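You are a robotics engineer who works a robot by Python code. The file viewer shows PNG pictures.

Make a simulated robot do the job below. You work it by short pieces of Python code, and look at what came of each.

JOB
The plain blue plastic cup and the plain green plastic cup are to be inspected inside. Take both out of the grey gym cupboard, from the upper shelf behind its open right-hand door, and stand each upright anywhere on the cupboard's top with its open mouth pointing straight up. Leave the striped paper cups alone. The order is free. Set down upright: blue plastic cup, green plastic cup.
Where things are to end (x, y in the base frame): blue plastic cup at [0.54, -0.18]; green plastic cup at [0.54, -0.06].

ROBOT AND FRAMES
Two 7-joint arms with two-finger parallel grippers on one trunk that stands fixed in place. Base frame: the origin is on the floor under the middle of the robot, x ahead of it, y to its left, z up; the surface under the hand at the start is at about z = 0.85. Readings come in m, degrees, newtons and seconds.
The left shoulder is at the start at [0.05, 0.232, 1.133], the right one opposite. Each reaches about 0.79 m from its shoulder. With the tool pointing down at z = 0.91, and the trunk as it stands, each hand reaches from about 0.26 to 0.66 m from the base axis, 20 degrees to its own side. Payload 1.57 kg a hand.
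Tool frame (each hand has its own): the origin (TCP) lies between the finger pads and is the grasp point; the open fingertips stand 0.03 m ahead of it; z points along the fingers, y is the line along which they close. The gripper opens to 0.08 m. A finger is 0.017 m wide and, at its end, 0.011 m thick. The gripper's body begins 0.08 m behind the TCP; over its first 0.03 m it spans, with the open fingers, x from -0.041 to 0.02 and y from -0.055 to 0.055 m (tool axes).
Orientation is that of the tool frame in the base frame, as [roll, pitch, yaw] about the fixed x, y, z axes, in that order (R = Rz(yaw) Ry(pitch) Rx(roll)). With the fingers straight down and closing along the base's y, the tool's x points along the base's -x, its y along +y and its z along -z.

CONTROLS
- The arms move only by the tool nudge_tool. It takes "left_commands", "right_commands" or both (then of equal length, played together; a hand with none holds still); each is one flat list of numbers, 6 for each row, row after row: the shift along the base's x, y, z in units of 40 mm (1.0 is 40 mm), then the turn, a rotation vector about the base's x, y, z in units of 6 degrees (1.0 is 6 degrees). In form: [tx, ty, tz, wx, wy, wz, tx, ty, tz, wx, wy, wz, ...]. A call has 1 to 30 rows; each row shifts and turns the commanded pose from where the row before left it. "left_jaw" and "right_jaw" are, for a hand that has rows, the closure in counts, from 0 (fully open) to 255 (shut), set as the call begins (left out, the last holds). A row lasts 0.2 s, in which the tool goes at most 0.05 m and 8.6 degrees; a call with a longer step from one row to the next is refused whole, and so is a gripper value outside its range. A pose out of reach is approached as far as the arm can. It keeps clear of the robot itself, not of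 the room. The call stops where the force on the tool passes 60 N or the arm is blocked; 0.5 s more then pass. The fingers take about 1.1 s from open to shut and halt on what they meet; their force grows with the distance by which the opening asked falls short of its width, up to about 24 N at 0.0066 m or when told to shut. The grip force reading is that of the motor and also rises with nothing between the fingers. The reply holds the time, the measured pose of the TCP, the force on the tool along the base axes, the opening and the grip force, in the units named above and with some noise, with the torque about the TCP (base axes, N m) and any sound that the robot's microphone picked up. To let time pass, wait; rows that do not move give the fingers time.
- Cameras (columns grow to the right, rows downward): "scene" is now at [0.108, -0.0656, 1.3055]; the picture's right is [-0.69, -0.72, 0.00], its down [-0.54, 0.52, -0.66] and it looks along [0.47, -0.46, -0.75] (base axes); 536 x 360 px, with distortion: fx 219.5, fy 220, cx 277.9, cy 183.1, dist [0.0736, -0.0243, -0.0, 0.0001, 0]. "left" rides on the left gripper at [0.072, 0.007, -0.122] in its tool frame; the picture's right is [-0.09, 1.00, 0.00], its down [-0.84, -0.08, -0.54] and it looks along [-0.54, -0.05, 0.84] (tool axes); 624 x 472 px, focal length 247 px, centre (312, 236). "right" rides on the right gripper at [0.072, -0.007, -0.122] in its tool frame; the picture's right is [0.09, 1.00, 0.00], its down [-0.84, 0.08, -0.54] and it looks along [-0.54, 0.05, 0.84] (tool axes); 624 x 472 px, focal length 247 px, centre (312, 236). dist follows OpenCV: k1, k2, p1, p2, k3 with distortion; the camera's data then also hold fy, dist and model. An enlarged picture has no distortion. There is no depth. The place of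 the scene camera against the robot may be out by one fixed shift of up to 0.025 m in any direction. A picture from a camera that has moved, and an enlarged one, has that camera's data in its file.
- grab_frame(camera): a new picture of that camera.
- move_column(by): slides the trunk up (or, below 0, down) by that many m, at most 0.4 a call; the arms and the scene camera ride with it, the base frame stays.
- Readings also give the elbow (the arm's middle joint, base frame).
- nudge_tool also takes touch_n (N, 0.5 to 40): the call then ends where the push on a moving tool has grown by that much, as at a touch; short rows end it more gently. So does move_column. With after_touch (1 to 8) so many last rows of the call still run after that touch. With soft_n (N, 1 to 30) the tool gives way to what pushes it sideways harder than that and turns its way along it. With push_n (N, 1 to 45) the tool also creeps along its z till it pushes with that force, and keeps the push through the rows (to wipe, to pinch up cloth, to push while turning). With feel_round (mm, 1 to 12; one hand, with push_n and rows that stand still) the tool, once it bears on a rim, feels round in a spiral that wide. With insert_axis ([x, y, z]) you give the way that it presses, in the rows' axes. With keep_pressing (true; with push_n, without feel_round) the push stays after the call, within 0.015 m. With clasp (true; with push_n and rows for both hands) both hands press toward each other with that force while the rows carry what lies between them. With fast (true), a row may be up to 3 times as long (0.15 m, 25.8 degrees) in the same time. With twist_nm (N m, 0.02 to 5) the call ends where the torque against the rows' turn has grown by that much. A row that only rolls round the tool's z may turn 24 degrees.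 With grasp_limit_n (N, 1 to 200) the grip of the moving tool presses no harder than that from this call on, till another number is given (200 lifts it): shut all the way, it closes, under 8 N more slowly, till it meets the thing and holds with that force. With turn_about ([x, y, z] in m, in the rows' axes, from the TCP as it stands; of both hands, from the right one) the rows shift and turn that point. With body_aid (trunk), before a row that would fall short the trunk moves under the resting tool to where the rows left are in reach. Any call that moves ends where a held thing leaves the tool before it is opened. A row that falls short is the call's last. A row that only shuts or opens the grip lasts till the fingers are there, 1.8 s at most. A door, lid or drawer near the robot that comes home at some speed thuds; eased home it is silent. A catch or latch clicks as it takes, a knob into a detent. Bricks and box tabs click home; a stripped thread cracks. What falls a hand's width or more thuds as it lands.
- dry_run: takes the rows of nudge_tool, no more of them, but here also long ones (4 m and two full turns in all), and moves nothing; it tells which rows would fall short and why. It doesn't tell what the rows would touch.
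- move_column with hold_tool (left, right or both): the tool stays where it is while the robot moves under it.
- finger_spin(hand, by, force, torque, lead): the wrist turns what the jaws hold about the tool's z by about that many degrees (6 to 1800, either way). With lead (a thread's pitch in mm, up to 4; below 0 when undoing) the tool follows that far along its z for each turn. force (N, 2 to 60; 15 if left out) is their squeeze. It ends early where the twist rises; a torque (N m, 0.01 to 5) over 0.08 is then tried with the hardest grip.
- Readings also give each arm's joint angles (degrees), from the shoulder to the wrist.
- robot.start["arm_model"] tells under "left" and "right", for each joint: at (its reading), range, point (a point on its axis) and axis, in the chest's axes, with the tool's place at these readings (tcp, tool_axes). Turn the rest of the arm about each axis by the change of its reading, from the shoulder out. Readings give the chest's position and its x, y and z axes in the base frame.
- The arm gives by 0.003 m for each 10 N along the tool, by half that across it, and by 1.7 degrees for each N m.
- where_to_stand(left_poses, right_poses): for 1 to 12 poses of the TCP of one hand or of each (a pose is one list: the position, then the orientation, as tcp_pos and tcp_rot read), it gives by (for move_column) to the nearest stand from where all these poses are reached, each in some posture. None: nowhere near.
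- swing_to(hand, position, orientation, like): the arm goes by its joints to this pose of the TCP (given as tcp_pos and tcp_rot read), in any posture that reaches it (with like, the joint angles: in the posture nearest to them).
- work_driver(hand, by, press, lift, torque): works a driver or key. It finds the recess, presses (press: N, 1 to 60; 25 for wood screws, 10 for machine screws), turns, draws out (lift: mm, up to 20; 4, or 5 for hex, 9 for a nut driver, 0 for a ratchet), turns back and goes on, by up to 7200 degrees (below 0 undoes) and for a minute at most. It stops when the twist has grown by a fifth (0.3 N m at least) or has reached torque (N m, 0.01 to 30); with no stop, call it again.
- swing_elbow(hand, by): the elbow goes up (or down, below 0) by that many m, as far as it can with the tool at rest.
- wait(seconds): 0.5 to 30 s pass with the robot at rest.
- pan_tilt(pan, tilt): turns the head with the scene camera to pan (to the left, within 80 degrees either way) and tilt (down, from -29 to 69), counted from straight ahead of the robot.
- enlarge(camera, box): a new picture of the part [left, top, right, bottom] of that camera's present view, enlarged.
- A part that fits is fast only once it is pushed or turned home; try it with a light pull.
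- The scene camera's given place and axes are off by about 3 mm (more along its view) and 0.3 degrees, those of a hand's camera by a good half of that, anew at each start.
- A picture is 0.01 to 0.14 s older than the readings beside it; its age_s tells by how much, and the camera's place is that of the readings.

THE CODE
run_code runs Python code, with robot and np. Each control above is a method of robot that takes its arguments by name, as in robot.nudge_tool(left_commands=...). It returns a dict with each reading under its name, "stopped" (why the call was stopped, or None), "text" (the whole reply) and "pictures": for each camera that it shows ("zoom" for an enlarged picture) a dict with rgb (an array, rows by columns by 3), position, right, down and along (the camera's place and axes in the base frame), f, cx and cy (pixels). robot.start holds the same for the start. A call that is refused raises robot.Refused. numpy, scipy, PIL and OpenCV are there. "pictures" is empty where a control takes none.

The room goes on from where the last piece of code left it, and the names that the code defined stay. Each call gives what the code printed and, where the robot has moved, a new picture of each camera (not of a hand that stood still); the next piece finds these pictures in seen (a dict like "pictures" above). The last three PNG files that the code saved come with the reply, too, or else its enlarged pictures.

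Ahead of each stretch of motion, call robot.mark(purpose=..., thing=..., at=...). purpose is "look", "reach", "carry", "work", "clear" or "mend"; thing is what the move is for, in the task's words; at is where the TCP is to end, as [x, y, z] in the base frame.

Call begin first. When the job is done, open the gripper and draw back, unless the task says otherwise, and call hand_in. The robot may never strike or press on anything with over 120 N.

Request:
begin()

```text
The code runs in /workdir/runs/start0.
clock: 0.0
left_tcp_pos: [0.4425, 0.0672, 1.1156]
left_tcp_rot: [180.0, 0.1, -179.9]
left_force: [-1.2, 0.3, 0.6]
left_ft_torque: [0.02, -0.04, 0.0]
left_width: 0.0801
left_grip_force: 0.0
left_joint angles: [102.3, 16.5, -69.6, 80.8, 98.8, -115.2, 68.5]
left_elbow: [0.3327, 0.2981, 1.2021]
right_tcp_pos: [0.4209, -0.3622, 1.1481]
right_tcp_rot: [179.9, 0.0, -179.9]
right_force: [-0.3, 0.2, 0.5]
right_ft_torque: [0.0, 0.01, -0.01]
right_width: 0.0798
right_grip_force: 0.0
right_joint angles: [-22.4, 133.9, 32.2, 85.9, -50.2, 94.4, -161.4]
right_elbow: [0.1489, -0.4383, 1.3217]
trunk travel left (down, up): [-0.302, 0.141]
chest position: [0.0001, 0.0006, 1.1333]
chest axes: [[1.0, 0.0004, 0.0], [-0.0004, 1.0, 0.0], [0.0, 0.0, 1.0]]
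head pan, tilt: [-44.0, 48.9]
at 0 s; pictures: scene, right, left
```

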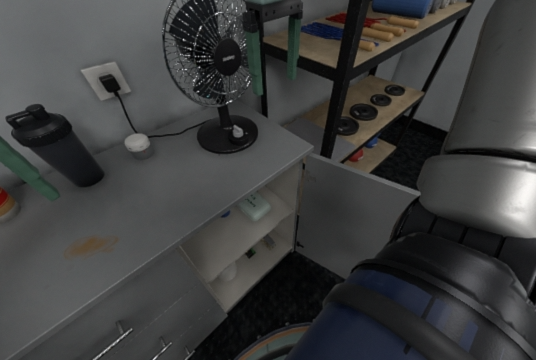

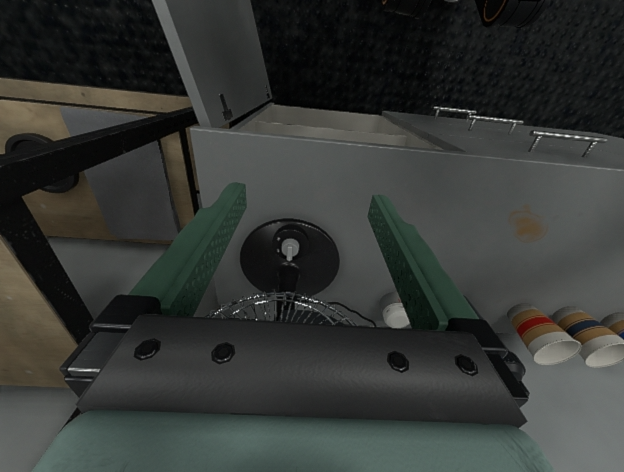

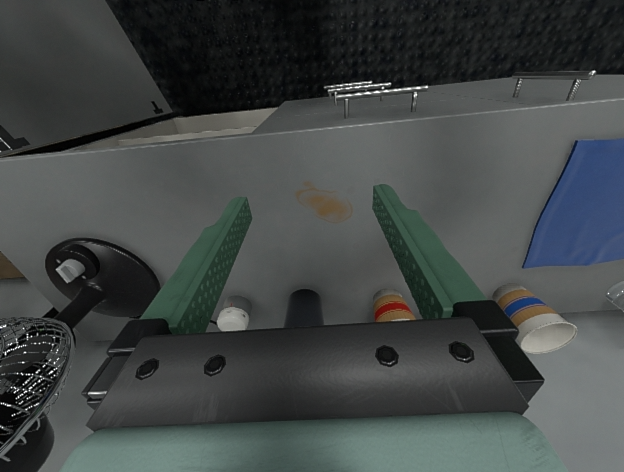

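```python
print({k:(v if k not in('pictures',) else None) for k,v in robot.start.items()})
for c,p in robot.start['pictures'].items():
    print(c,{k:v for k,v in p.items() if k!='rgb'})
r=robot.enlarge(camera='scene',box=[160,150,340,320])
print(r['text'])
```

```text
{'stopped': None, 'text': 'clock: 0.0\nleft_tcp_pos: [0.4425, 0.0672, 1.1156]\nleft_tcp_rot: [180.0, 0.1, -179.9]\nleft_force: [-1.2, 0.3, 0.6]\nleft_ft_torque: [0.02, -0.04, 0.0]\nleft_width: 0.0801\nleft_grip_force: 0.0\nleft_joint angles: [102.3, 16.5, -69.6, 80.8, 98.8, -115.2, 68.5]\nleft_elbow: [0.3327, 0.2981, 1.2021]\nright_tcp_pos: [0.4209, -0.3622, 1.1481]\nright_tcp_rot: [179.9, 0.0, -179.9]\nright_force: [-0.3, 0.2, 0.5]\nright_ft_torque: [0.0, 0.01, -0.01]\nright_width: 0.0798\nright_grip_force: 0.0\nright_joint angles: [-22.4, 133.9, 32.2, 85.9, -50.2, 94.4, -161.4]\nright_elbow: [0.1489, -0.4383, 1.3217]\ntrunk travel left (down, up): [-0.302, 0.141]\nchest position: [0.0001, 0.0006, 1.1333]\nchest axes: [[1.0, 0.0004, 0.0], [-0.0004, 1.0, 0.0], [0.0, 0.0, 1.0]]\nhead pan, tilt: [-44.0, 48.9]', 'clock': 0.0, 'left_tcp_pos': [0.4425, 0.0672, 1.1156], 'left_tcp_rot': [180.0, 0.1, -179.9], 'left_force': [-1.2, 0.3, 0.6], 'left_ft_torque': [0.02, -0.04, 0.0], 'left_width': 0.0801, 'left_grip_force': 0.0, 'left_joint angles': [102.3, 16.5, -69.6, 80.8, 98.8, -115.2, 68.5], 'left_elbow': [0.3327, 0.2981, 1.2021], 'right_tcp_pos': [0.4209, -0.3622, 1.1481], 'right_tcp_rot': [179.9, 0.0, -179.9], 'right_force': [-0.3, 0.2, 0.5], 'right_ft_torque': [0.0, 0.01, -0.01], 'right_width': 0.0798, 'right_grip_force': 0.0, 'right_joint angles': [-22.4, 133.9, 32.2, 85.9, -50.2, 94.4, -161.4], 'right_elbow': [0.1489, -0.4383, 1.3217], 'trunk travel left (down, up)': [-0.302, 0.141], 'chest position': [0.0001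, 0.0006, 1.1333], 'chest axes': [[1.0, 0.0004, 0.0], [-0.0004, 1.0, 0.0], [0.0, 0.0, 1.0]], 'head pan, tilt': [-44.0, 48.9], 'pictures': None, 'arm_model': {'left': {'at': [102.29, 16.5, -69.62, 80.81, 98.79, -115.17, 68.49], 'range': [[-66.0, 170.0], [-23.0, 147.0], [-147.0, 147.0], [2.0, 144.0], [-164.0, 164.0], [-115.0, 115.0], [-172.0, 172.0]], 'point': [[0.05, 0.1677, 0.0], [0.05, 0.2321, 0.0], [0.1328, 0.2572, 0.018], [0.3296, 0.2977, 0.0681], [0.3779, 0.2294, 0.1095], [0.4425, 0.0663, 0.1918], [0.4424, 0.0663, 0.1368]], 'axis': [[0.0, -1.0, 0.0], [-0.2129, 0.0, 0.9771], [-0.9368, -0.284, -0.2041], [0.2962, -0.334, -0.8948], [-0.3332, 0.8419, -0.4245], [-0.9299, -0.3679, 0.0002], [0.0005, -0.0007, 1.0]], 'slides': [False, False, False, False, False, False, False], 'tcp': [0.4424, 0.0664, -0.0182], 'tool_axes': [[-1.0, -0.0014, 0.0005], [-0.0014, 1.0, 0.0007], [-0.0005, 0.0007, -1.0]]}, 'right': {'at': [-22.44, 133.92, 32.23, 85.94, -50.25, 94.44, -161.42], 'range': [[-66.0, 170.0], [-23.0, 147.0], [-147.0, 147.0], [2.0, 144.0], [-164.0, 164.0], [-115.0, 115.0], [-172.0, 172.0]], 'point': [[0.05, -0.1677, 0.0], [0.05, -0.2321, 0.0], [0.0734, -0.2957, 0.0566], [0.1465, -0.4368, 0.1895], [0.2367, -0.4227, 0.2093], [0.4198, -0.3611, 0.2243], [0.4198, -0.361, 0.1693]], 'axis': [[0.0, -1.0, 0.0], [-0.9243, 0.0, 0.3817], [0.2648, -0.7203, 0.6412], [-0.2604, 0.5868, 0.7667], [0.9449, 0.318, 0.0775], [-0.319, 0.9477, 0.0004], [-0.0001, 0.0003, -1.0]], 'slides': [False, False, False, False, False, False, False], 'tcp': [0.4198, -0.361, 0.0143], 'tool_axes': [[-1.0, -0.0004, 0.0001], [-0.0004, 1.0, 0.0003], [-0.0001, 0.0003, -1.0]]}}}
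scene {'position': array([ 0.108 , -0.0656,  1.3055]), 'right': array([-0.6942, -0.7198,  0.    ]), 'down': array([-0.542 ,  0.5227, -0.658 ]), 'along': array([ 0.4736, -0.4568, -0.753 ]), 'f': 219.5, 'cx': 277.9, 'cy': 183.1, 'fy': 220.0, 'dist': array([ 0.0736, -0.0243, -0.    ,  0.0001,  0.    ]), 'model': 'radial', 'age_s': 0.08}
right {'position': array([ 0.3471, -0.366 ,  1.2688]), 'right': array([-9.270e-02,  9.957e-01, -5.000e-04]), 'down': array([0.837 , 0.0782, 0.5415]), 'along': array([ 0.5393,  0.0498, -0.8407]), 'f': 247.3, 'cx': 312.0, 'cy': 236.0, 'age_s': 0.095}
left {'position': array([0.3712, 0.0738, 1.2353]), 'right': array([8.96e-02, 9.96e-01, 4.00e-04]), 'down': array([ 0.8365, -0.0755,  0.5427]), 'along': array([ 0.5406, -0.0484, -0.8399]), 'f': 247.3, 'cx': 312.0, 'cy': 236.0, 'age_s': 0.086}
2.15 times; it has an f, cx and cy of its own
at 0 s; pictures: 002_zoom.png
```

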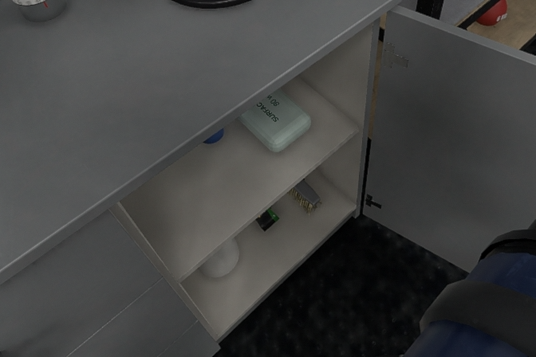

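```python
import cv2
from PIL import Image
from scipy.spatial.transform import Rotation as Ro
np.set_printoptions(precision=4,suppress=True,linewidth=150)
def ray(p,u,v):
    fy=p.get('fy',p['f'])
    if p.get('dist') is not None:
        K=np.array([[p['f'],0,p['cx']],[0,fy,p['cy']],[0,0,1.]])
        x,y=cv2.undistortPoints(np.array([[[u,v]]],float),K,np.array(p['dist'],float))[0,0]
    else:
        x=(u-p['cx'])/p['f'];y=(v-p['cy'])/fy
    d=np.array(p['right'])*x+np.array(p['down'])*y+np.array(p['along'])
    return np.array(p['position'],float),d/np.linalg.norm(d)
def hit(p,u,v,val,ax=2):
    o,d=ray(p,u,v);return o+d*(val-o[ax])/d[ax]
def proj(p,X):
    X=np.array(X,float)-p['position'];c=np.array([X@p['right'],X@p['down'],X@p['along']])
    x,y=c[0]/c[2],c[1]/c[2]
    if p.get('dist') is not None:
        k=p['dist'];r2=x*x+y*y;s=1+k[0]*r2+k[1]*r2*r2;x,y=x*s,y*s
    return np.array([p['f']*x+p['cx'],p.get('fy',p['f'])*y+p['cy']])
def tri(*obs):
    A=np.zeros((3,3));b=np.zeros(3);rs=[ray(*o) for o in obs]
    for o,d in rs:
        M=np.eye(3)-np.outer(d,d);A+=M;b+=M@o
    X=np.linalg.solve(A,b)
    return X,[round(float(np.linalg.norm(np.cross(X-o,d))),4) for o,d in rs]
def save(p,name,s=2):
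    im=Image.fromarray(np.asarray(p['rgb'] if isinstance(p,dict) else p).astype('uint8'));im.resize((int(im.width*s),int(im.height*s)),Image.LANCZOS).save(name)
S0=robot.start['pictures'];Z0=r['pictures']['zoom']
for n,uv in dict(corner=(314,147),edge1=(180,243),edge2=(0,352),fanbase=(227,135),shaker=(88,177),puck=(139,152),stain=(91,245)).items(): print(n,hit(S0['scene'],*uv,0.85))
for n,uv in dict(corner=(190,128),edge=(460,153),edge2=(620,168),stain=(527,225),fan=(290,256)).items(): print('R',n,hit(S0['right'],*uv,0.85))
for n,uv in dict(edge=(0,157),edge2=(255,134),edge3=(620,101),stain=(325,204)).items(): print('L',n,hit(S0['left'],*uv,0.85))
print(tri((S0['scene'],91,245),(S0['right'],527,225),(S0['left'],325,204)))
save(S0['scene'],'a.png',2.5);save(S0['right'],'b.png',2);save(Z0,'c.png',2.5)
```

```text
corner [ 0.4245 -0.5315  0.85  ]
edge1 [ 0.4183 -0.0663  0.85  ]
edge2 [0.4455 0.2272 0.85  ]
fanbase [ 0.6687 -0.3676  0.85  ]
shaker [0.7683 0.014  0.85  ]
puck [ 0.7798 -0.1238  0.85  ]
stain [0.5459 0.0681 0.85  ]
R corner [ 0.4325 -0.5509  0.85  ]
R edge [ 0.4302 -0.1123  0.85  ]
R edge2 [0.429  0.1705 0.85  ]
R stain [0.5511 0.0754 0.85  ]
R fan [ 0.6704 -0.3831  0.85  ]
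L edge [ 0.4321 -0.413   0.85  ]
L edge2 [ 0.4346 -0.0156  0.85  ]
L edge3 [0.4375 0.4922 0.85  ]
L stain [0.5562 0.0796 0.85  ]
(array([0.5542, 0.076 , 0.8459]), [0.0067, 0.0032, 0.0051])
at 0 s; pictures: a.png, b.png, c.png
```

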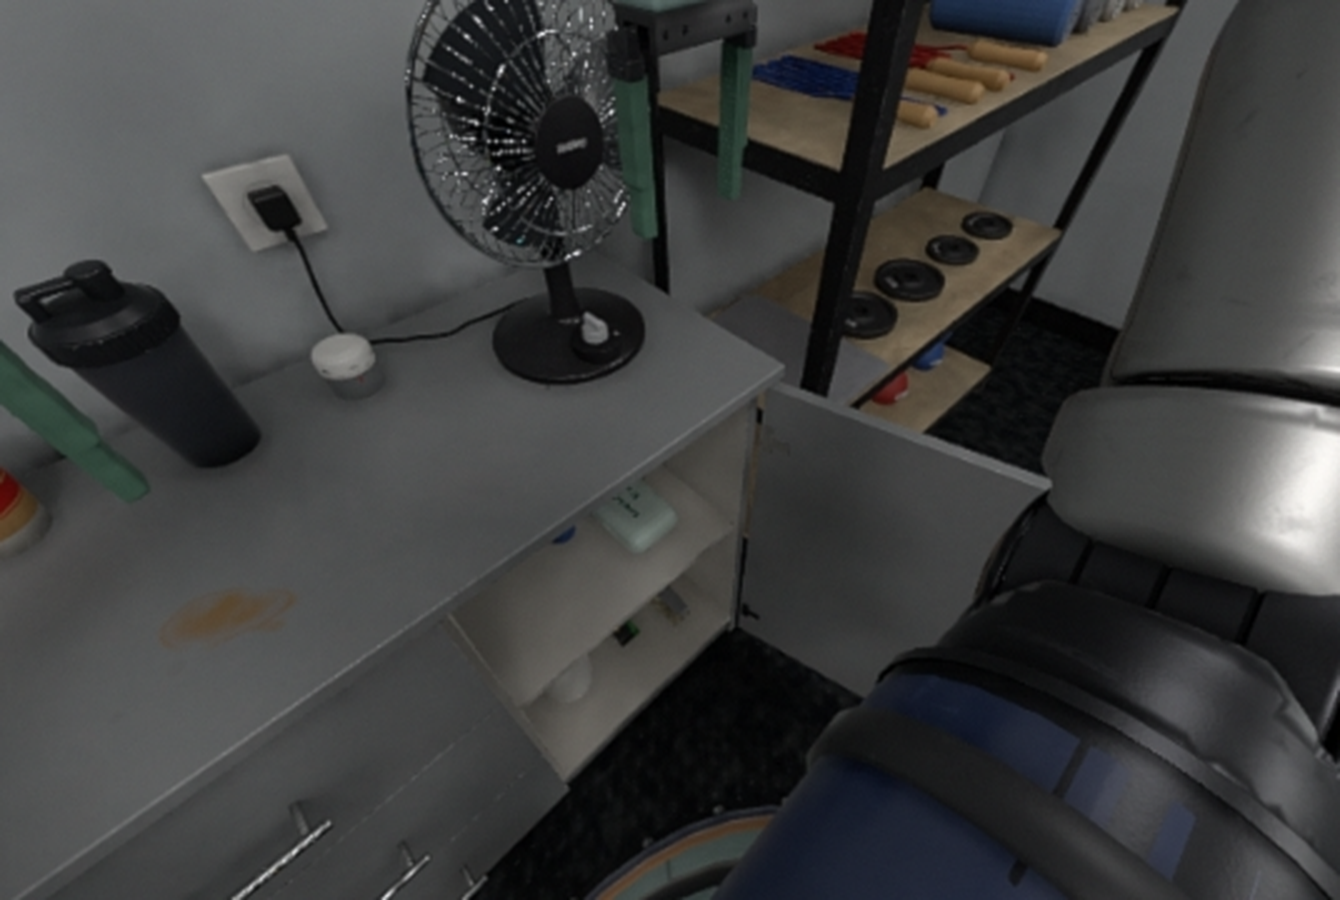

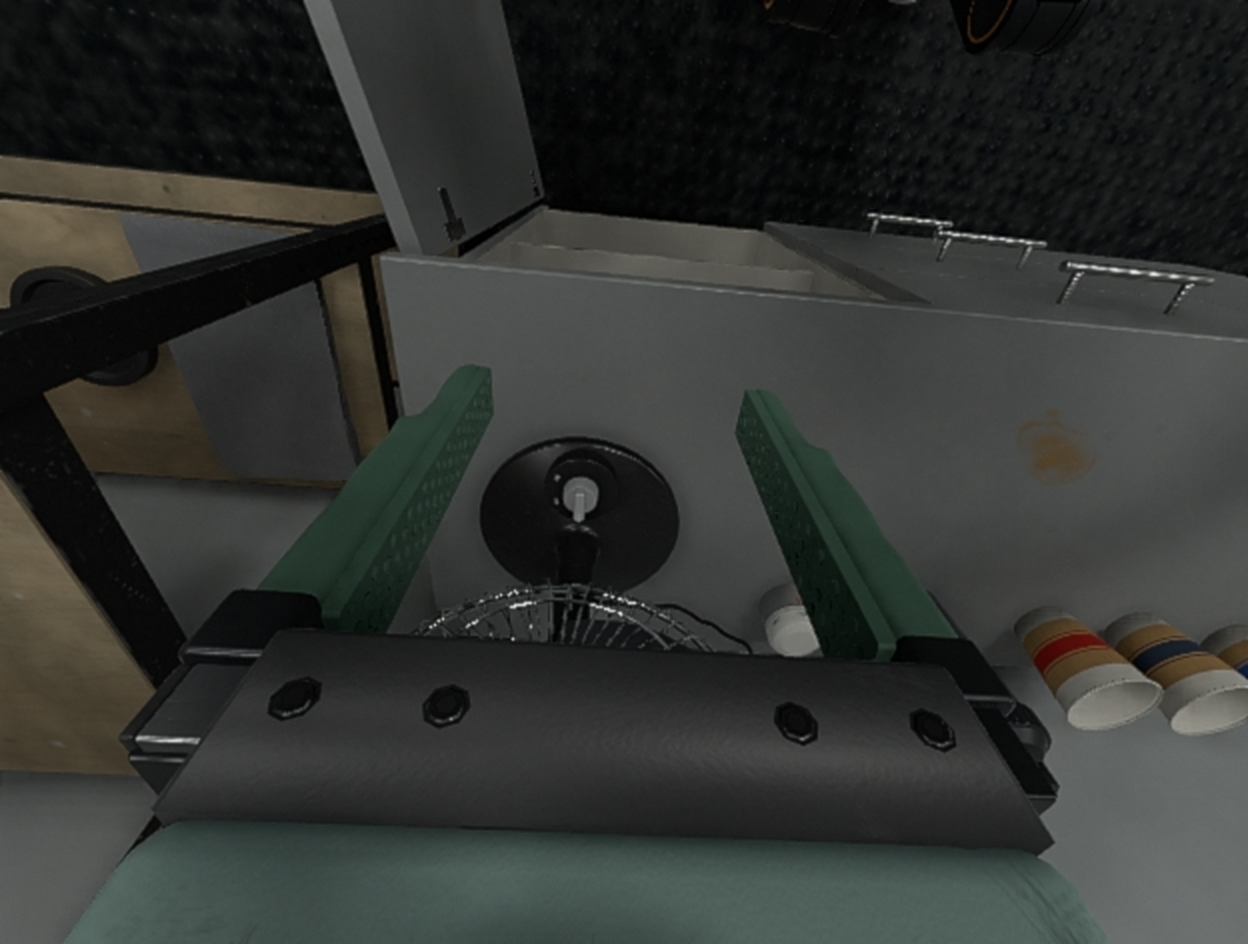

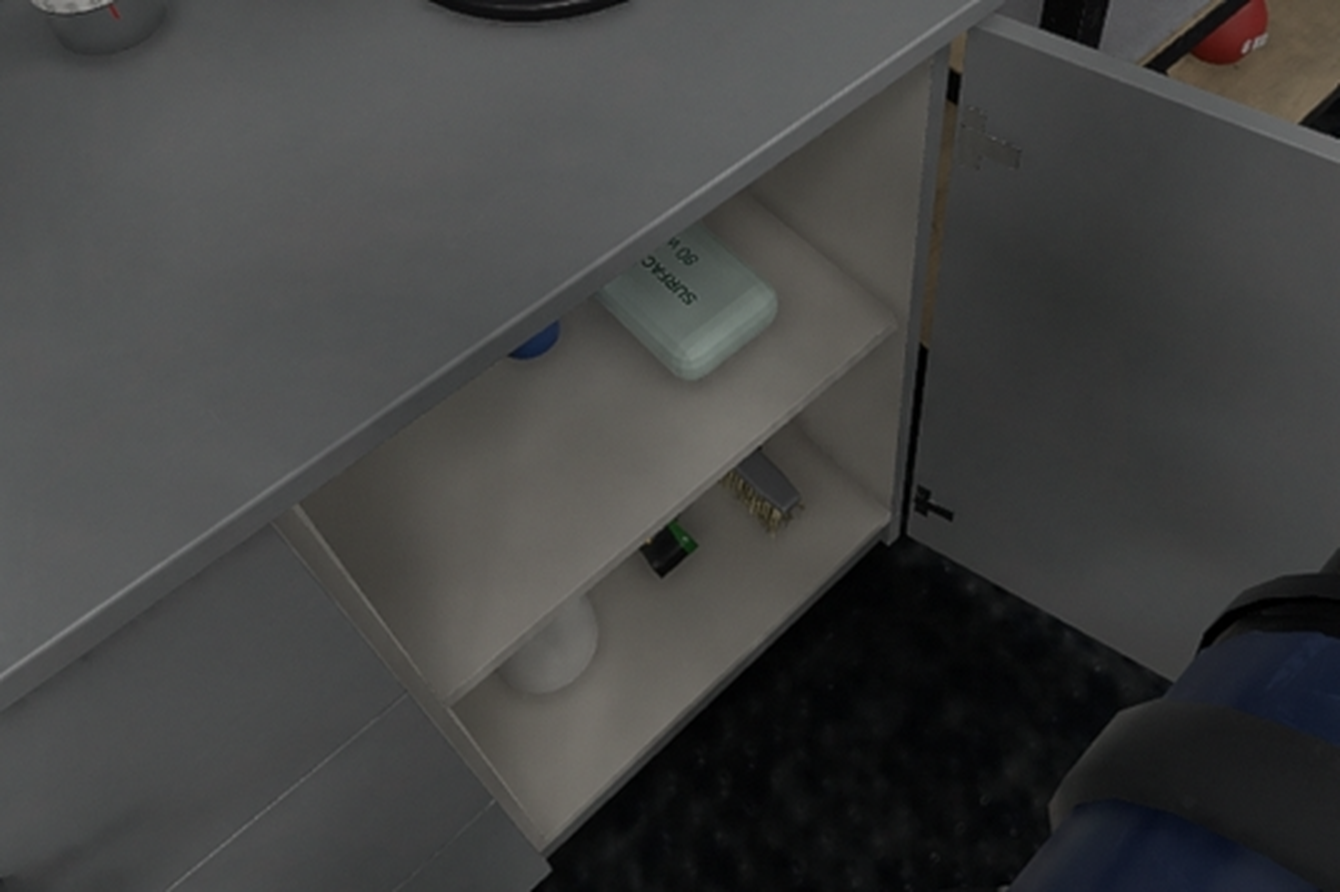

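```python
for n,uv in dict(shelfR=(893,322),shelfL=(447,703),botR=(888,520),botL=(546,855),topR=(935,57),topL=(295,505)).items():
    print(n,[hit(Z0,uv[0]/2.5,uv[1]/2.5,x,0) for x in (0.44,0.46,0.48)])
R0=S0['right']
print('shelfR',tri((Z0,893/2.5,322/2.5),(R0,513/2,243/2)))
print('shelfL',tri((Z0,447/2.5,703/2.5),(R0,811/2,271/2)))
print('botR',tri((Z0,888/2.5,520/2.5),(R0,548/2,209/2)))
print('botL',tri((Z0,546/2.5,855/2.5),(R0,762/2,231/2)))
print('door',hit(S0['scene'],1050/2.5,483/2.5,0.825),hit(S0['scene'],775/2.5,385/2.5,0.825),hit(R0,160,0,0.825),hit(R0,205,125,0.825))
for z in (0.45,0.5,0.55): print(z,'blue',hit(Z0,535/2.5,350/2.5,z),'wipes',hit(Z0,690/2.5,380/2.5,z),hit(Z0,775/2.5,320/2.5,z))
```

```text
shelfR [array([ 0.44  , -0.4703,  0.5381]), array([ 0.46  , -0.4947,  0.4918]), array([ 0.48  , -0.5191,  0.4456])]
shelfL [array([ 0.44  , -0.0649,  0.5303]), array([ 0.46  , -0.0648,  0.4836]), array([ 0.48  , -0.0648,  0.4369])]
botR [array([ 0.44  , -0.4905,  0.1561]), array([ 0.46  , -0.5161,  0.0868]), array([ 0.48  , -0.5417,  0.0176])]
botL [array([ 0.44  , -0.0574,  0.1323]), array([ 0.46  , -0.0569,  0.0616]), array([ 0.48  , -0.0564, -0.0091])]
topR [array([ 0.44  , -0.4883,  0.8079]), array([ 0.46  , -0.5137,  0.7779]), array([ 0.48  , -0.5392,  0.7479])]
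topL [array([ 0.44  , -0.0624,  0.8111]), array([ 0.46  , -0.0622,  0.7813]), array([ 0.48  , -0.062 ,  0.7515])]
shelfR (array([ 0.4802, -0.5236,  0.4403]), [0.0027, 0.0027])
shelfL (array([ 0.4722, -0.0644,  0.4565]), [0.0007, 0.0007])
botR (array([ 0.4614, -0.5182,  0.0814]), [0.0002, 0.0002])
botL (array([ 0.4587, -0.0552,  0.0754]), [0.0031, 0.0031])
door [ 0.1149 -0.6107  0.825 ] [ 0.4281 -0.5205  0.825 ] [ 0.2809 -0.5742  0.825 ] [ 0.4305 -0.5364  0.825 ]
0.45 blue [ 0.6704 -0.2761  0.45  ] wipes [ 0.5559 -0.3523  0.45  ] [ 0.5508 -0.4444  0.45  ]
0.5 blue [ 0.6375 -0.2638  0.5   ] wipes [ 0.5297 -0.3355  0.5   ] [ 0.525  -0.4222  0.5   ]
0.55 blue [ 0.6047 -0.2515  0.55  ] wipes [ 0.5035 -0.3188  0.55  ] [ 0.4991 -0.4001  0.55  ]
at 0 s; pictures: none, as the robot has not moved
```

```python
robot.mark(purpose='reach',thing='blue plastic cup',at=[0.421,-0.362,0.943])
r=robot.move_column(by=-0.205)
print(r['text'])
S1=robot.grab_frame(camera='scene')['pictures']['scene']
c=proj(S1,[0.68,-0.28,0.5]);print(c)
Z1=robot.enlarge(camera='scene',box=[int(c[0]-75),int(c[1]-45),int(c[0]+75),int(c[1]+55)])['pictures']['zoom']
save(Z1,'a.png',2)
```

```text
clock: 3.1
left_tcp_pos: [0.442, 0.0656, 0.9107]
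left_tcp_rot: [180.0, 0.1, -179.9]
left_force: [-0.4, -0.5, 0.8]
left_ft_torque: [0.02, 0.0, 0.0]
left_width: 0.0801
left_grip_force: 0.1
left_joint angles: [102.5, 16.5, -69.8, 80.8, 99.0, -115.1, 68.5]
left_elbow: [0.3285, 0.2976, 0.9994]
right_tcp_pos: [0.4193, -0.3615, 0.9428]
right_tcp_rot: [179.9, 0.0, -179.8]
right_force: [-0.3, -0.3, 0.1]
right_ft_torque: [0.02, 0.01, 0.03]
right_width: 0.0798
right_grip_force: 0.0
right_joint angles: [-22.4, 134.0, 32.2, 85.8, -50.2, 94.5, -161.5]
right_elbow: [0.1473, -0.4343, 1.1168]
trunk travel left (down, up): [-0.097, 0.346]
chest position: [0.0002, 0.0003, 0.9283]
chest axes: [[1.0, 0.0, 0.0], [0.0, 1.0, 0.0], [0.0, 0.0, 1.0]]
head pan, tilt: [-44.0, 48.9]
[212.4946 175.8618]
at 3 s; pictures: scene, right, left, a.png
```

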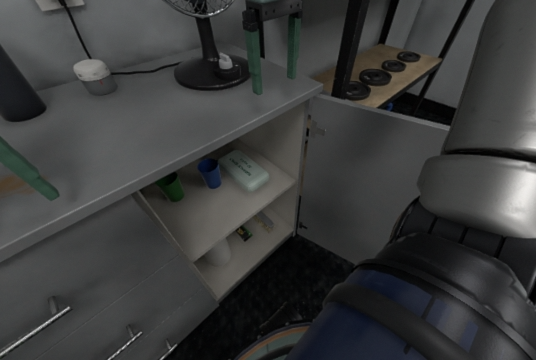

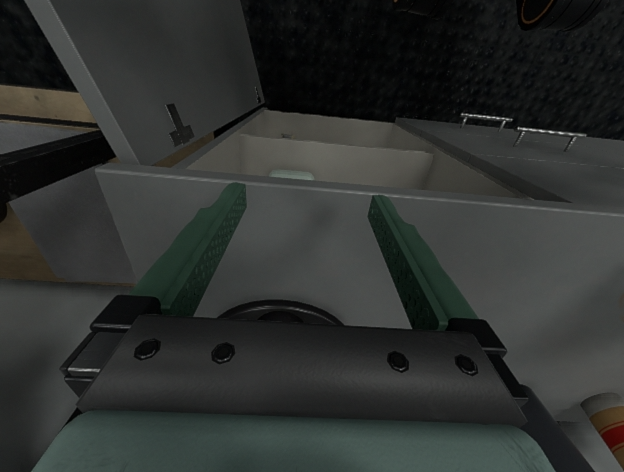

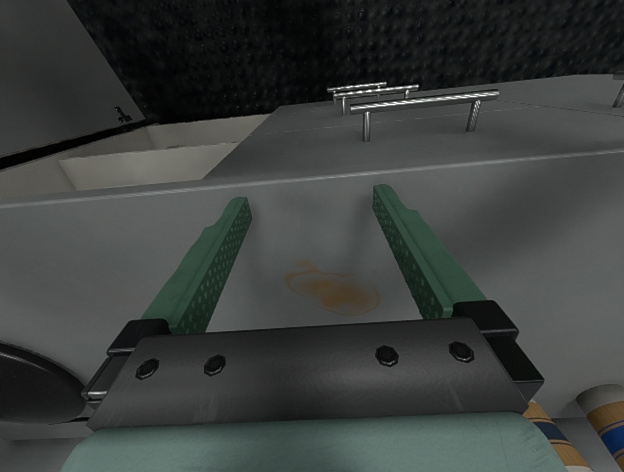

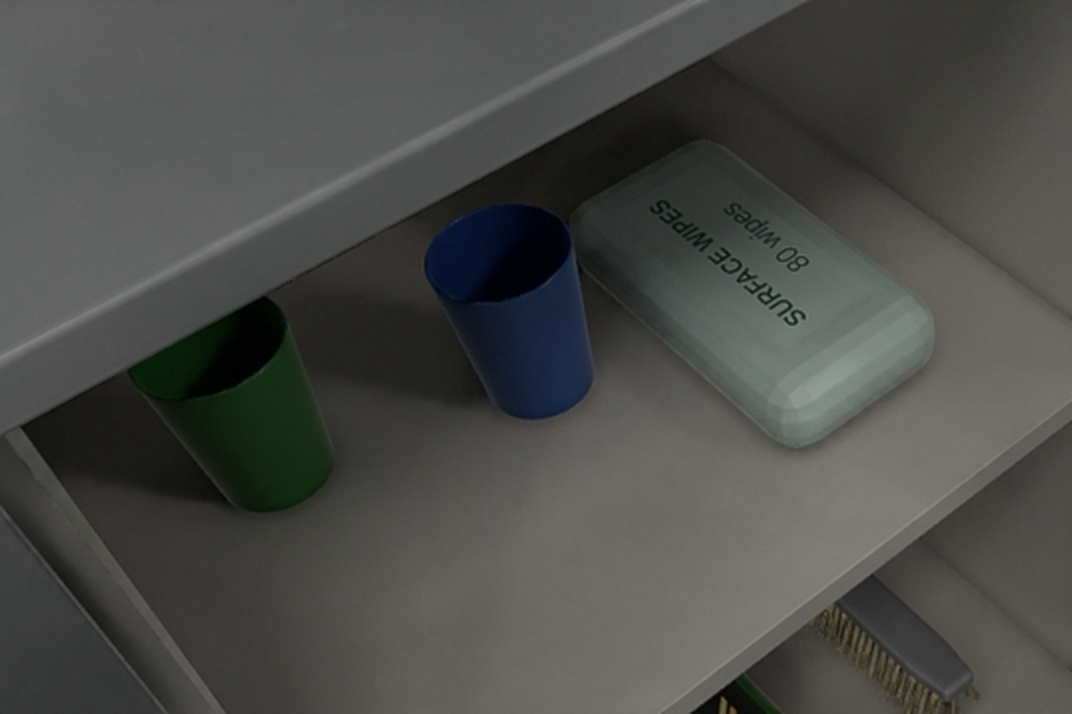

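```python
R1=seen['right'];L1=seen['left']
ZR=robot.enlarge(camera='right',box=[80,80,580,240])['pictures']['zoom']
ZS=robot.enlarge(camera='scene',box=[110,80,340,310])['pictures']['zoom']
save(ZR,'a.png',2.2);save(ZS,'b.png',2.5);save(L1,'c.png',2)
print('wipes corner',tri((Z0,690/2.5,380/2.5),(Z1,400,223)))
print('S',tri((Z0,691/2.5,298/2.5),(Z1,796/2,317/2)))
for z in (0.44,0.45,0.46):
    print(z,'blue base front',hit(Z1,560/2,413/2,z),'green',hit(Z1,290/2,508/2,z))
```

```text
wipes corner (array([ 0.5557, -0.3526,  0.45  ]), [0.0004, 0.0004])
S (array([ 0.5934, -0.388 ,  0.4947]), [0.0011, 0.0011])
0.44 blue base front [ 0.6712 -0.2778  0.44  ] green [ 0.7142 -0.1408  0.44  ]
0.45 blue base front [ 0.6627 -0.2746  0.45  ] green [ 0.705  -0.1396  0.45  ]
0.46 blue base front [ 0.6542 -0.2714  0.46  ] green [ 0.6958 -0.1385  0.46  ]
at 3 s; pictures: a.png, b.png, c.png
```

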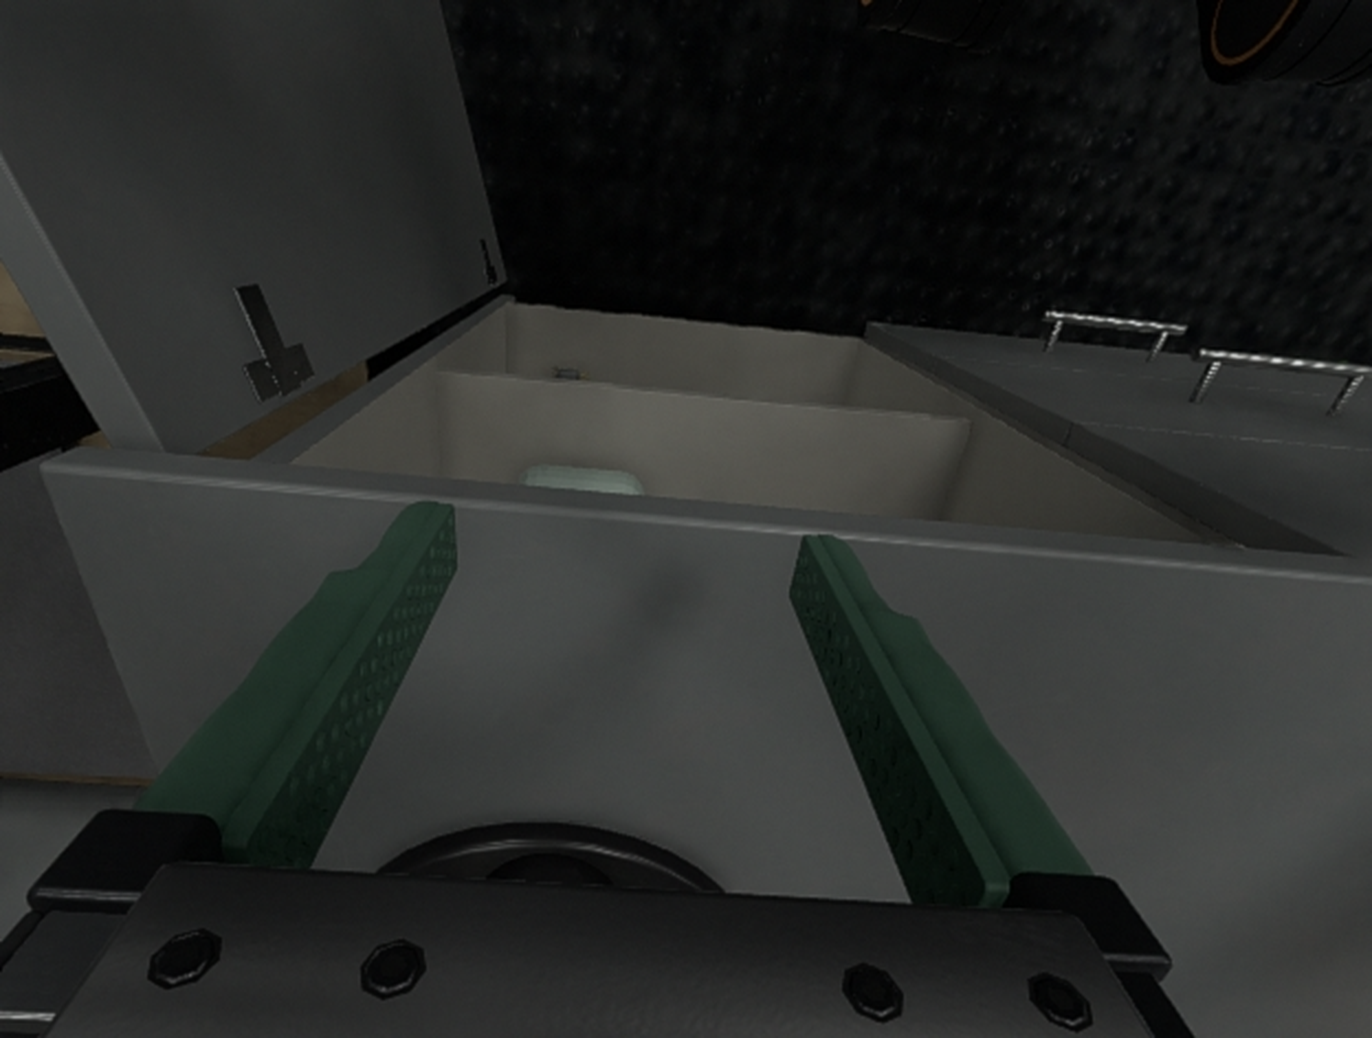

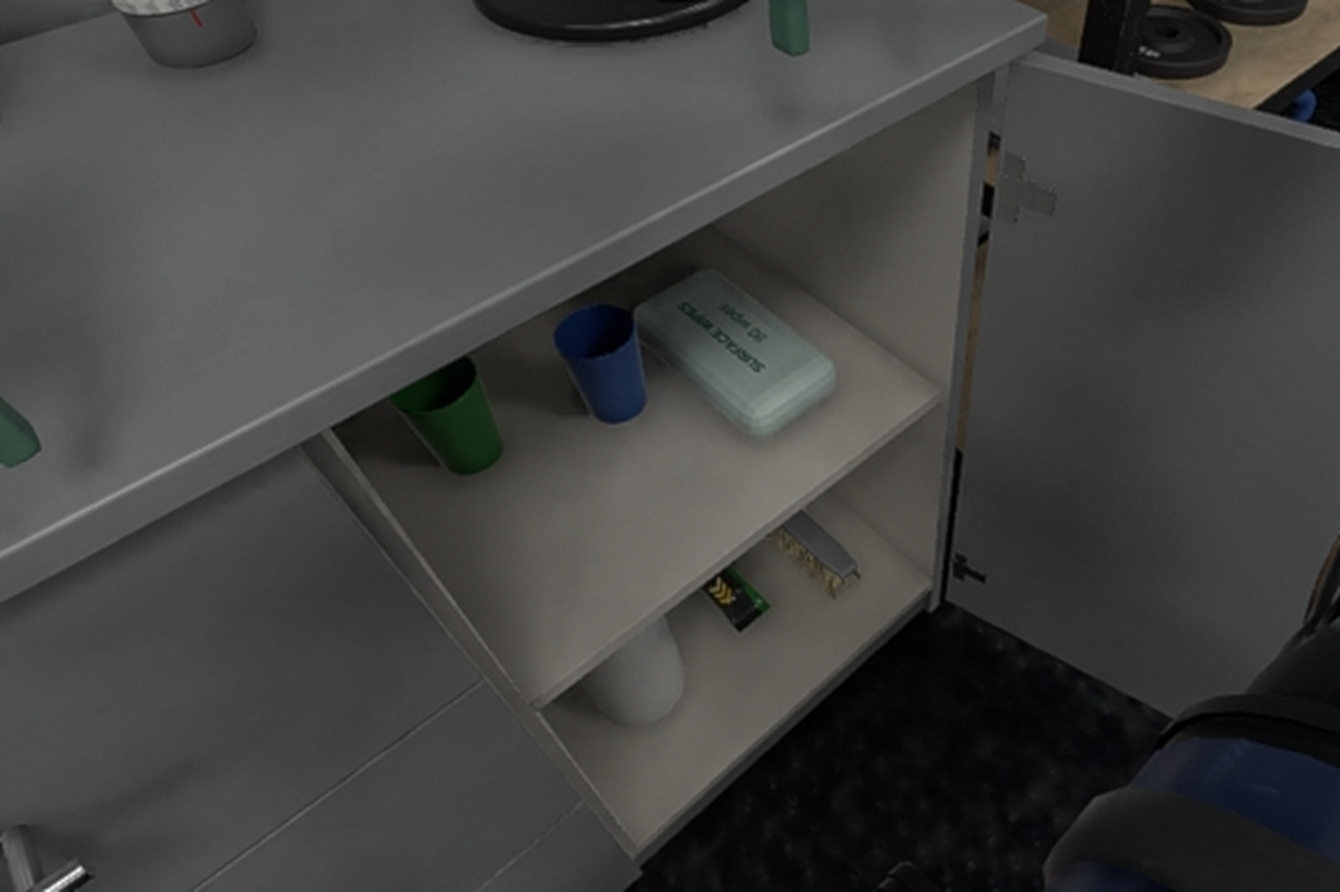

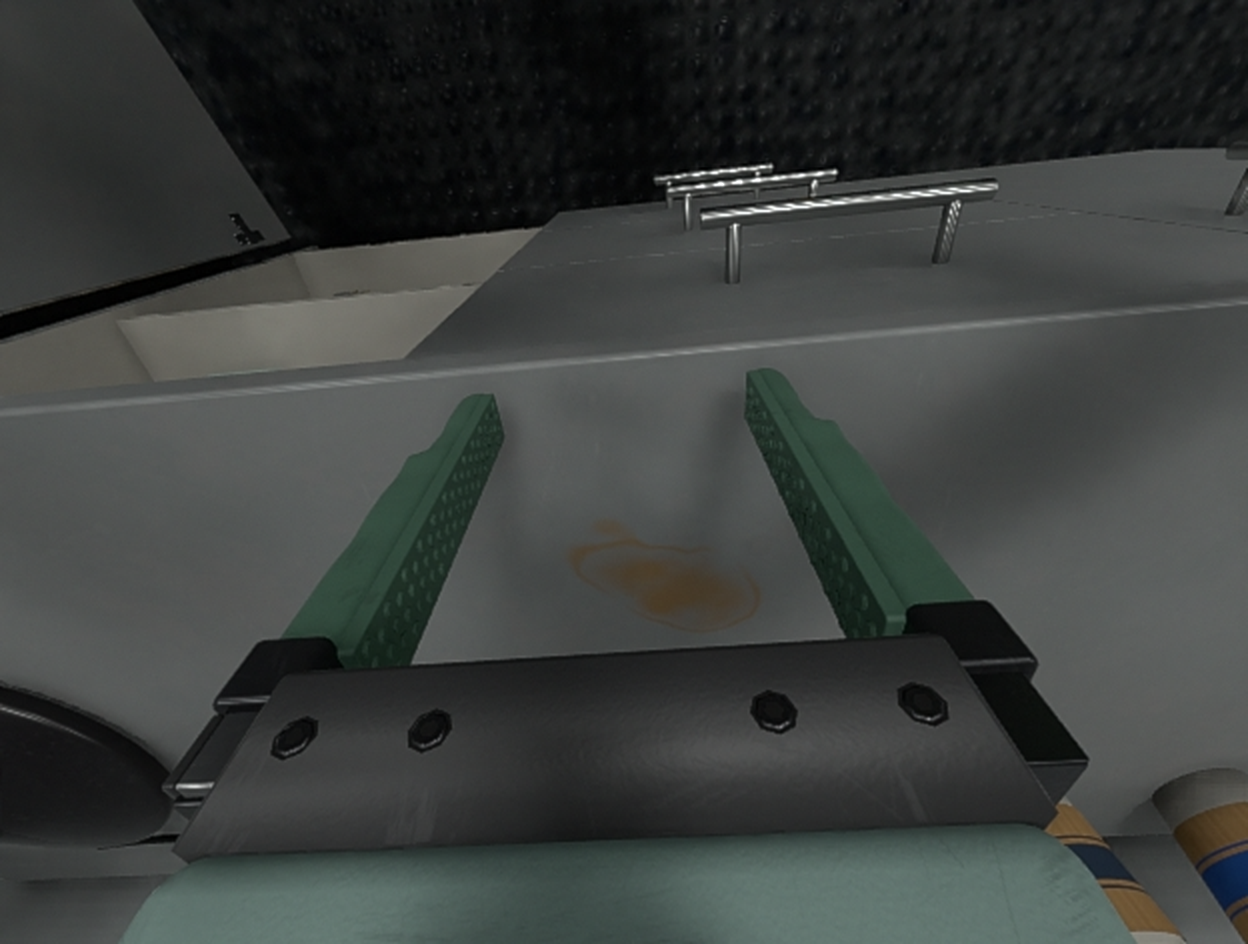

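```python
print('shelfR',tri((ZS,941/2.5,392/2.5),(Z0,893/2.5,322/2.5)),tri((ZR,440/2.2,371/2.2),(L1,118/2,321/2),(R0,513/2,243/2)))
print('shelfL',tri((ZS,532/2.5,705/2.5),(Z0,447/2.5,703/2.5)),tri((ZR,970/2.2,421/2.2),(R0,811/2,271/2)))
print('topcorner',tri((ZS,1044/2.5,15/2.5),(S0['scene'],784/2.5,367/2.5)),tri((ZR,42/2.2,465/2.2),(R0,381/2,257/2)))
print('under',hit(ZS,1046/2.5,42/2.5,0.424,0),hit(ZR,75/2.2,447/2.2,0.431,0))
print('edge',hit(ZR,42/2.2,465/2.2,0.85),hit(ZR,1370/2.2,579/2.2,0.85),hit(L1,0,206,0.85),hit(L1,623,151,0.85))
print('stain',tri((L1,609/2,527/2),(S0['left'],307,185),(R0,1054/2,415/2)))
print('handle',tri((L1,702/2,217/2),(S0['left'],336,97)),tri((L1,702/2,217/2),(R0,1063/2,266/2)))
from scipy.optimize import least_squares
def circ(c,r,n=180):
    t=np.linspace(0,2*np.pi,n,endpoint=False);return np.c_[c[0]+r*np.cos(t),c[1]+r*np.sin(t),np.full(n,c[2])]
def projs(p,X):
    X=np.array(X,float)-p['position'];z=X@p['along']
    return np.c_[p['f']*(X@p['right'])/z+p['cx'],p.get('fy',p['f'])*(X@p['down'])/z+p['cy']]
def pdist(poly,pts):
    poly=poly.astype(np.float32).reshape(-1,1,2)
    return [cv2.pointPolygonTest(poly,(float(u),float(v)),True) for u,v in pts]
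def cupres(p,x,y,z0,h,rb,rt,rim,sil):
    T=projs(p,circ([x,y,z0+h],rt));B=projs(p,circ([x,y,z0],rb))
    H=cv2.convexHull(np.vstack([T,B]).astype(np.float32))[:,0]
    return pdist(T,rim)+pdist(H,sil)
brim=np.array([(425,264),(433,241),(462,218),(510,203),(548,210),(569,231),(571,254),(553,277),(520,295),(485,301),(445,295),(429,279)])/2
bsil=np.array([(450,322),(470,361),(490,397),(510,414),(540,418),(570,408),(590,388),(594,372),(586,322),(579,280)])/2
grim=np.array([(129,372),(140,390),(160,399),(185,400),(230,389),(265,367),(285,338),(286,318),(270,300)])/2
gsil=np.array([(160,415),(195,458),(228,499),(250,511),(280,510),(312,495),(331,473),(333,455),(315,398),(297,345)])/2
for nm,rim,sil,x0 in(('blue',brim,bsil,[0.69,-0.28]),('green',grim,gsil,[0.73,-0.14])):
    s=least_squares(lambda q:cupres(Z1,q[0],q[1],0.45,q[2],q[3],q[4],rim,sil),x0+[0.09,0.025,0.033],diff_step=1e-3,x_scale=0.01)
    print(nm,s.x,np.abs(s.fun).max())
```

```text
shelfR (array([ 0.473 , -0.513 ,  0.4589]), [0.0015, 0.0015]) (array([ 0.4766, -0.5217,  0.4581]), [0.0009, 0.0022, 0.0013])
shelfL (array([ 0.4719, -0.064 ,  0.4558]), [0.0008, 0.0008]) (array([ 0.47  , -0.0721,  0.4776]), [0.0006, 0.0006])
topcorner (array([ 0.4382, -0.5462,  0.8345]), [0.0016, 0.0016]) (array([ 0.4332, -0.5502,  0.8501]), [0.0001, 0.0001])
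under [ 0.424  -0.5296  0.827 ] [ 0.431  -0.5478  0.8373]
edge [ 0.4333 -0.5503  0.85  ] [ 0.4325 -0.099   0.85  ] [ 0.4341 -0.1859  0.85  ] [0.4335 0.289  0.85  ]
stain (array([0.5161, 0.0527, 0.8512]), [0.0014, 0.0028, 0.0015])
handle (array([0.4092, 0.119 , 0.6729]), [0.0011, 0.0011]) (array([0.4054, 0.1164, 0.6978]), [0.0003, 0.0003])
blue [ 0.6912 -0.2811  0.0964  0.0289  0.0358] 1.0644752432452704
green [ 0.7324 -0.1473  0.0977  0.0279  0.0361] 0.8943835255898411
at 3 s; pictures: none, as the robot has not moved
```

```python
AM=robot.start['arm_model']
def fk(h,q,cz):
    m=AM[h];R=np.eye(3);t=np.zeros(3);P=[];A=[]
    for i in range(7):
        p=R@np.array(m['point'][i])+t;a=R@np.array(m['axis'][i]);a/=np.linalg.norm(a);P.append(p);A.append(a)
        Q=Ro.from_rotvec(a*np.radians(q[i]-m['at'][i])).as_matrix()
        R=Q@R;t=Q@(t-p)+p
    o=np.array([0,0,cz])
    return R@np.array(m['tcp'])+t+o,R@np.array(m['tool_axes']).T,np.array(P)+o,np.array(A)
def Rt(pitch,yaw,roll=0):
    # tool z forward, pitched down, camera (tool x) on top
    B=np.array([[0,0,1],[0,-1,0],[1,0,0.]])
    return (Ro.from_euler('z',yaw,degrees=True)*Ro.from_euler('y',pitch,degrees=True)).as_matrix()@B@Ro.from_euler('z',roll,degrees=True).as_matrix()
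def eul(R): return Ro.from_matrix(R).as_euler('xyz',degrees=True).tolist()
def mat(e): return Ro.from_euler('xyz',e,degrees=True).as_matrix()
def ik(h,p,R,cz,q0,elb=None,w=0.05):
    lo,hi=np.array(AM[h]['range']).T
    q0=np.clip(q0,lo+.01,hi-.01)
    def f(q):
        t,Q,P,_=fk(h,q,cz)
        e=[t-p,0.2*Ro.from_matrix(Q@R.T).as_rotvec(),1e-5*(q-q0)]
        if elb is not None: e.append(w*(P[3]-elb))
        return np.concatenate(e)
    s=least_squares(f,q0,bounds=(lo,hi));return s.x,np.linalg.norm(s.fun[:6])
last=r
print(fk('right',last['right_joint angles'],0.9283)[:3])
for nm,p,pi,ya in (('blue',[0.69,-0.286,0.515],30,0),('green',[0.73,-0.153,0.515],28,10),('out',[0.36,-0.28,0.55],30,0),('out2',[0.36,-0.25,0.55],30,20)):
  for q0 in ([20,20,0,60,90,30,90],[20,20,0,60,-90,30,-90],[20,20,0,60,0,30,0],[20,20,0,60,0,-30,0]):
    q,e=ik('right',np.array(p),Rt(pi,ya),0.8313,np.array(q0,float),elb=np.array([0.1,-0.36,0.55]),w=0.01)
    print(nm,q.round(0),round(e,4),fk('right',q,0.8313)[2][3])
print(robot.where_to_stand(right_poses=[[0.69,-0.286,0.515]+eul(Rt(30,0)),[0.73,-0.153,0.515]+eul(Rt(28,10)),[0.36,-0.28,0.55]+eul(Rt(30,0))])['text'])
d=robot.dry_run(left_commands=[-0.25,0.1,0,0,0,0]*10,right_commands=[-0.25,0,0,0,0,0]*10);print(d)
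```

```text
(array([ 0.4199, -0.3612,  0.9433]), array([[-1.    , -0.0002,  0.0004],
       [-0.0002,  1.    , -0.    ],
       [-0.0004, -0.    , -1.    ]]), array([[ 0.05  , -0.1677,  0.9283],
       [ 0.05  , -0.2321,  0.9283],
       [ 0.0734, -0.2956,  0.985 ],
       [ 0.1465, -0.4365,  1.1181],
       [ 0.2367, -0.4225,  1.1381],
       [ 0.4198, -0.3612,  1.1533],
       [ 0.4199, -0.3612,  1.0983]]))
blue [  91.   27. -147.   65.  164.   24.  153.] 0.0136 [ 0.3168 -0.3577  0.8186]
blue [  42.   30.  -42.   66. -164.   33.   36.] 0.0018 [ 0.2357 -0.3677  0.6462]
blue [  42.   30.  -43.   66. -164.   33.   37.] 0.0018 [ 0.2362 -0.3688  0.6475]
blue [  37.   23.  -28.   66.   14.  -35. -156.] 0.0 [ 0.2277 -0.3409  0.6222]
green [  85.    9. -147.   47.  164.   17.  157.] 0.0105 [ 0.34   -0.2681  0.7896]
green [  53.   15.  -56.   48. -164.   24.   39.] 0.0013 [ 0.2887 -0.2928  0.6686]
green [  54.   15.  -57.   48. -164.   24.   40.] 0.0013 [ 0.2895 -0.2939  0.6702]
green [  49.   11.  -41.   48.   14.  -26. -155.] 0.0 [ 0.2787 -0.2754  0.6497]
out [-35.  55.  -8. 143. 164.  51.  64.] 0.0001 [-0.0337 -0.4703  0.6784]
out [ -33.    2.   12.  143. -164.   51.   -7.] 0.0001 [-0.094  -0.2481  0.5741]
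out [ -37.   42.   -2.  143.   -9.  -48. -132.] 0.0 [-0.0653 -0.4292  0.6442]
out [ -37.   43.   -2.  143.   -9.  -48. -131.] 0.0 [-0.064  -0.4313  0.6457]
out2 [-39.  74.  -7. 139. 164.  32.  74.] 0.0001 [ 0.0127 -0.5143  0.7533]
out2 [ -33.   15.   15.  139. -138.   51.  -22.] 0.0 [-0.0875 -0.3154  0.5838]
out2 [ -39.   44.    6.  139.   24.  -34. -165.] 0.0 [-0.0681 -0.4365  0.6541]
out2 [-32.  12.  17. 139.  43. -54. 154.] 0.0 [-0.0854 -0.2977  0.5773]
by: None
{'stopped': None, 'text': 'every row is in reach', 'every row is in reach': '', 'pictures': {}}
at 3 s; pictures: scene
```

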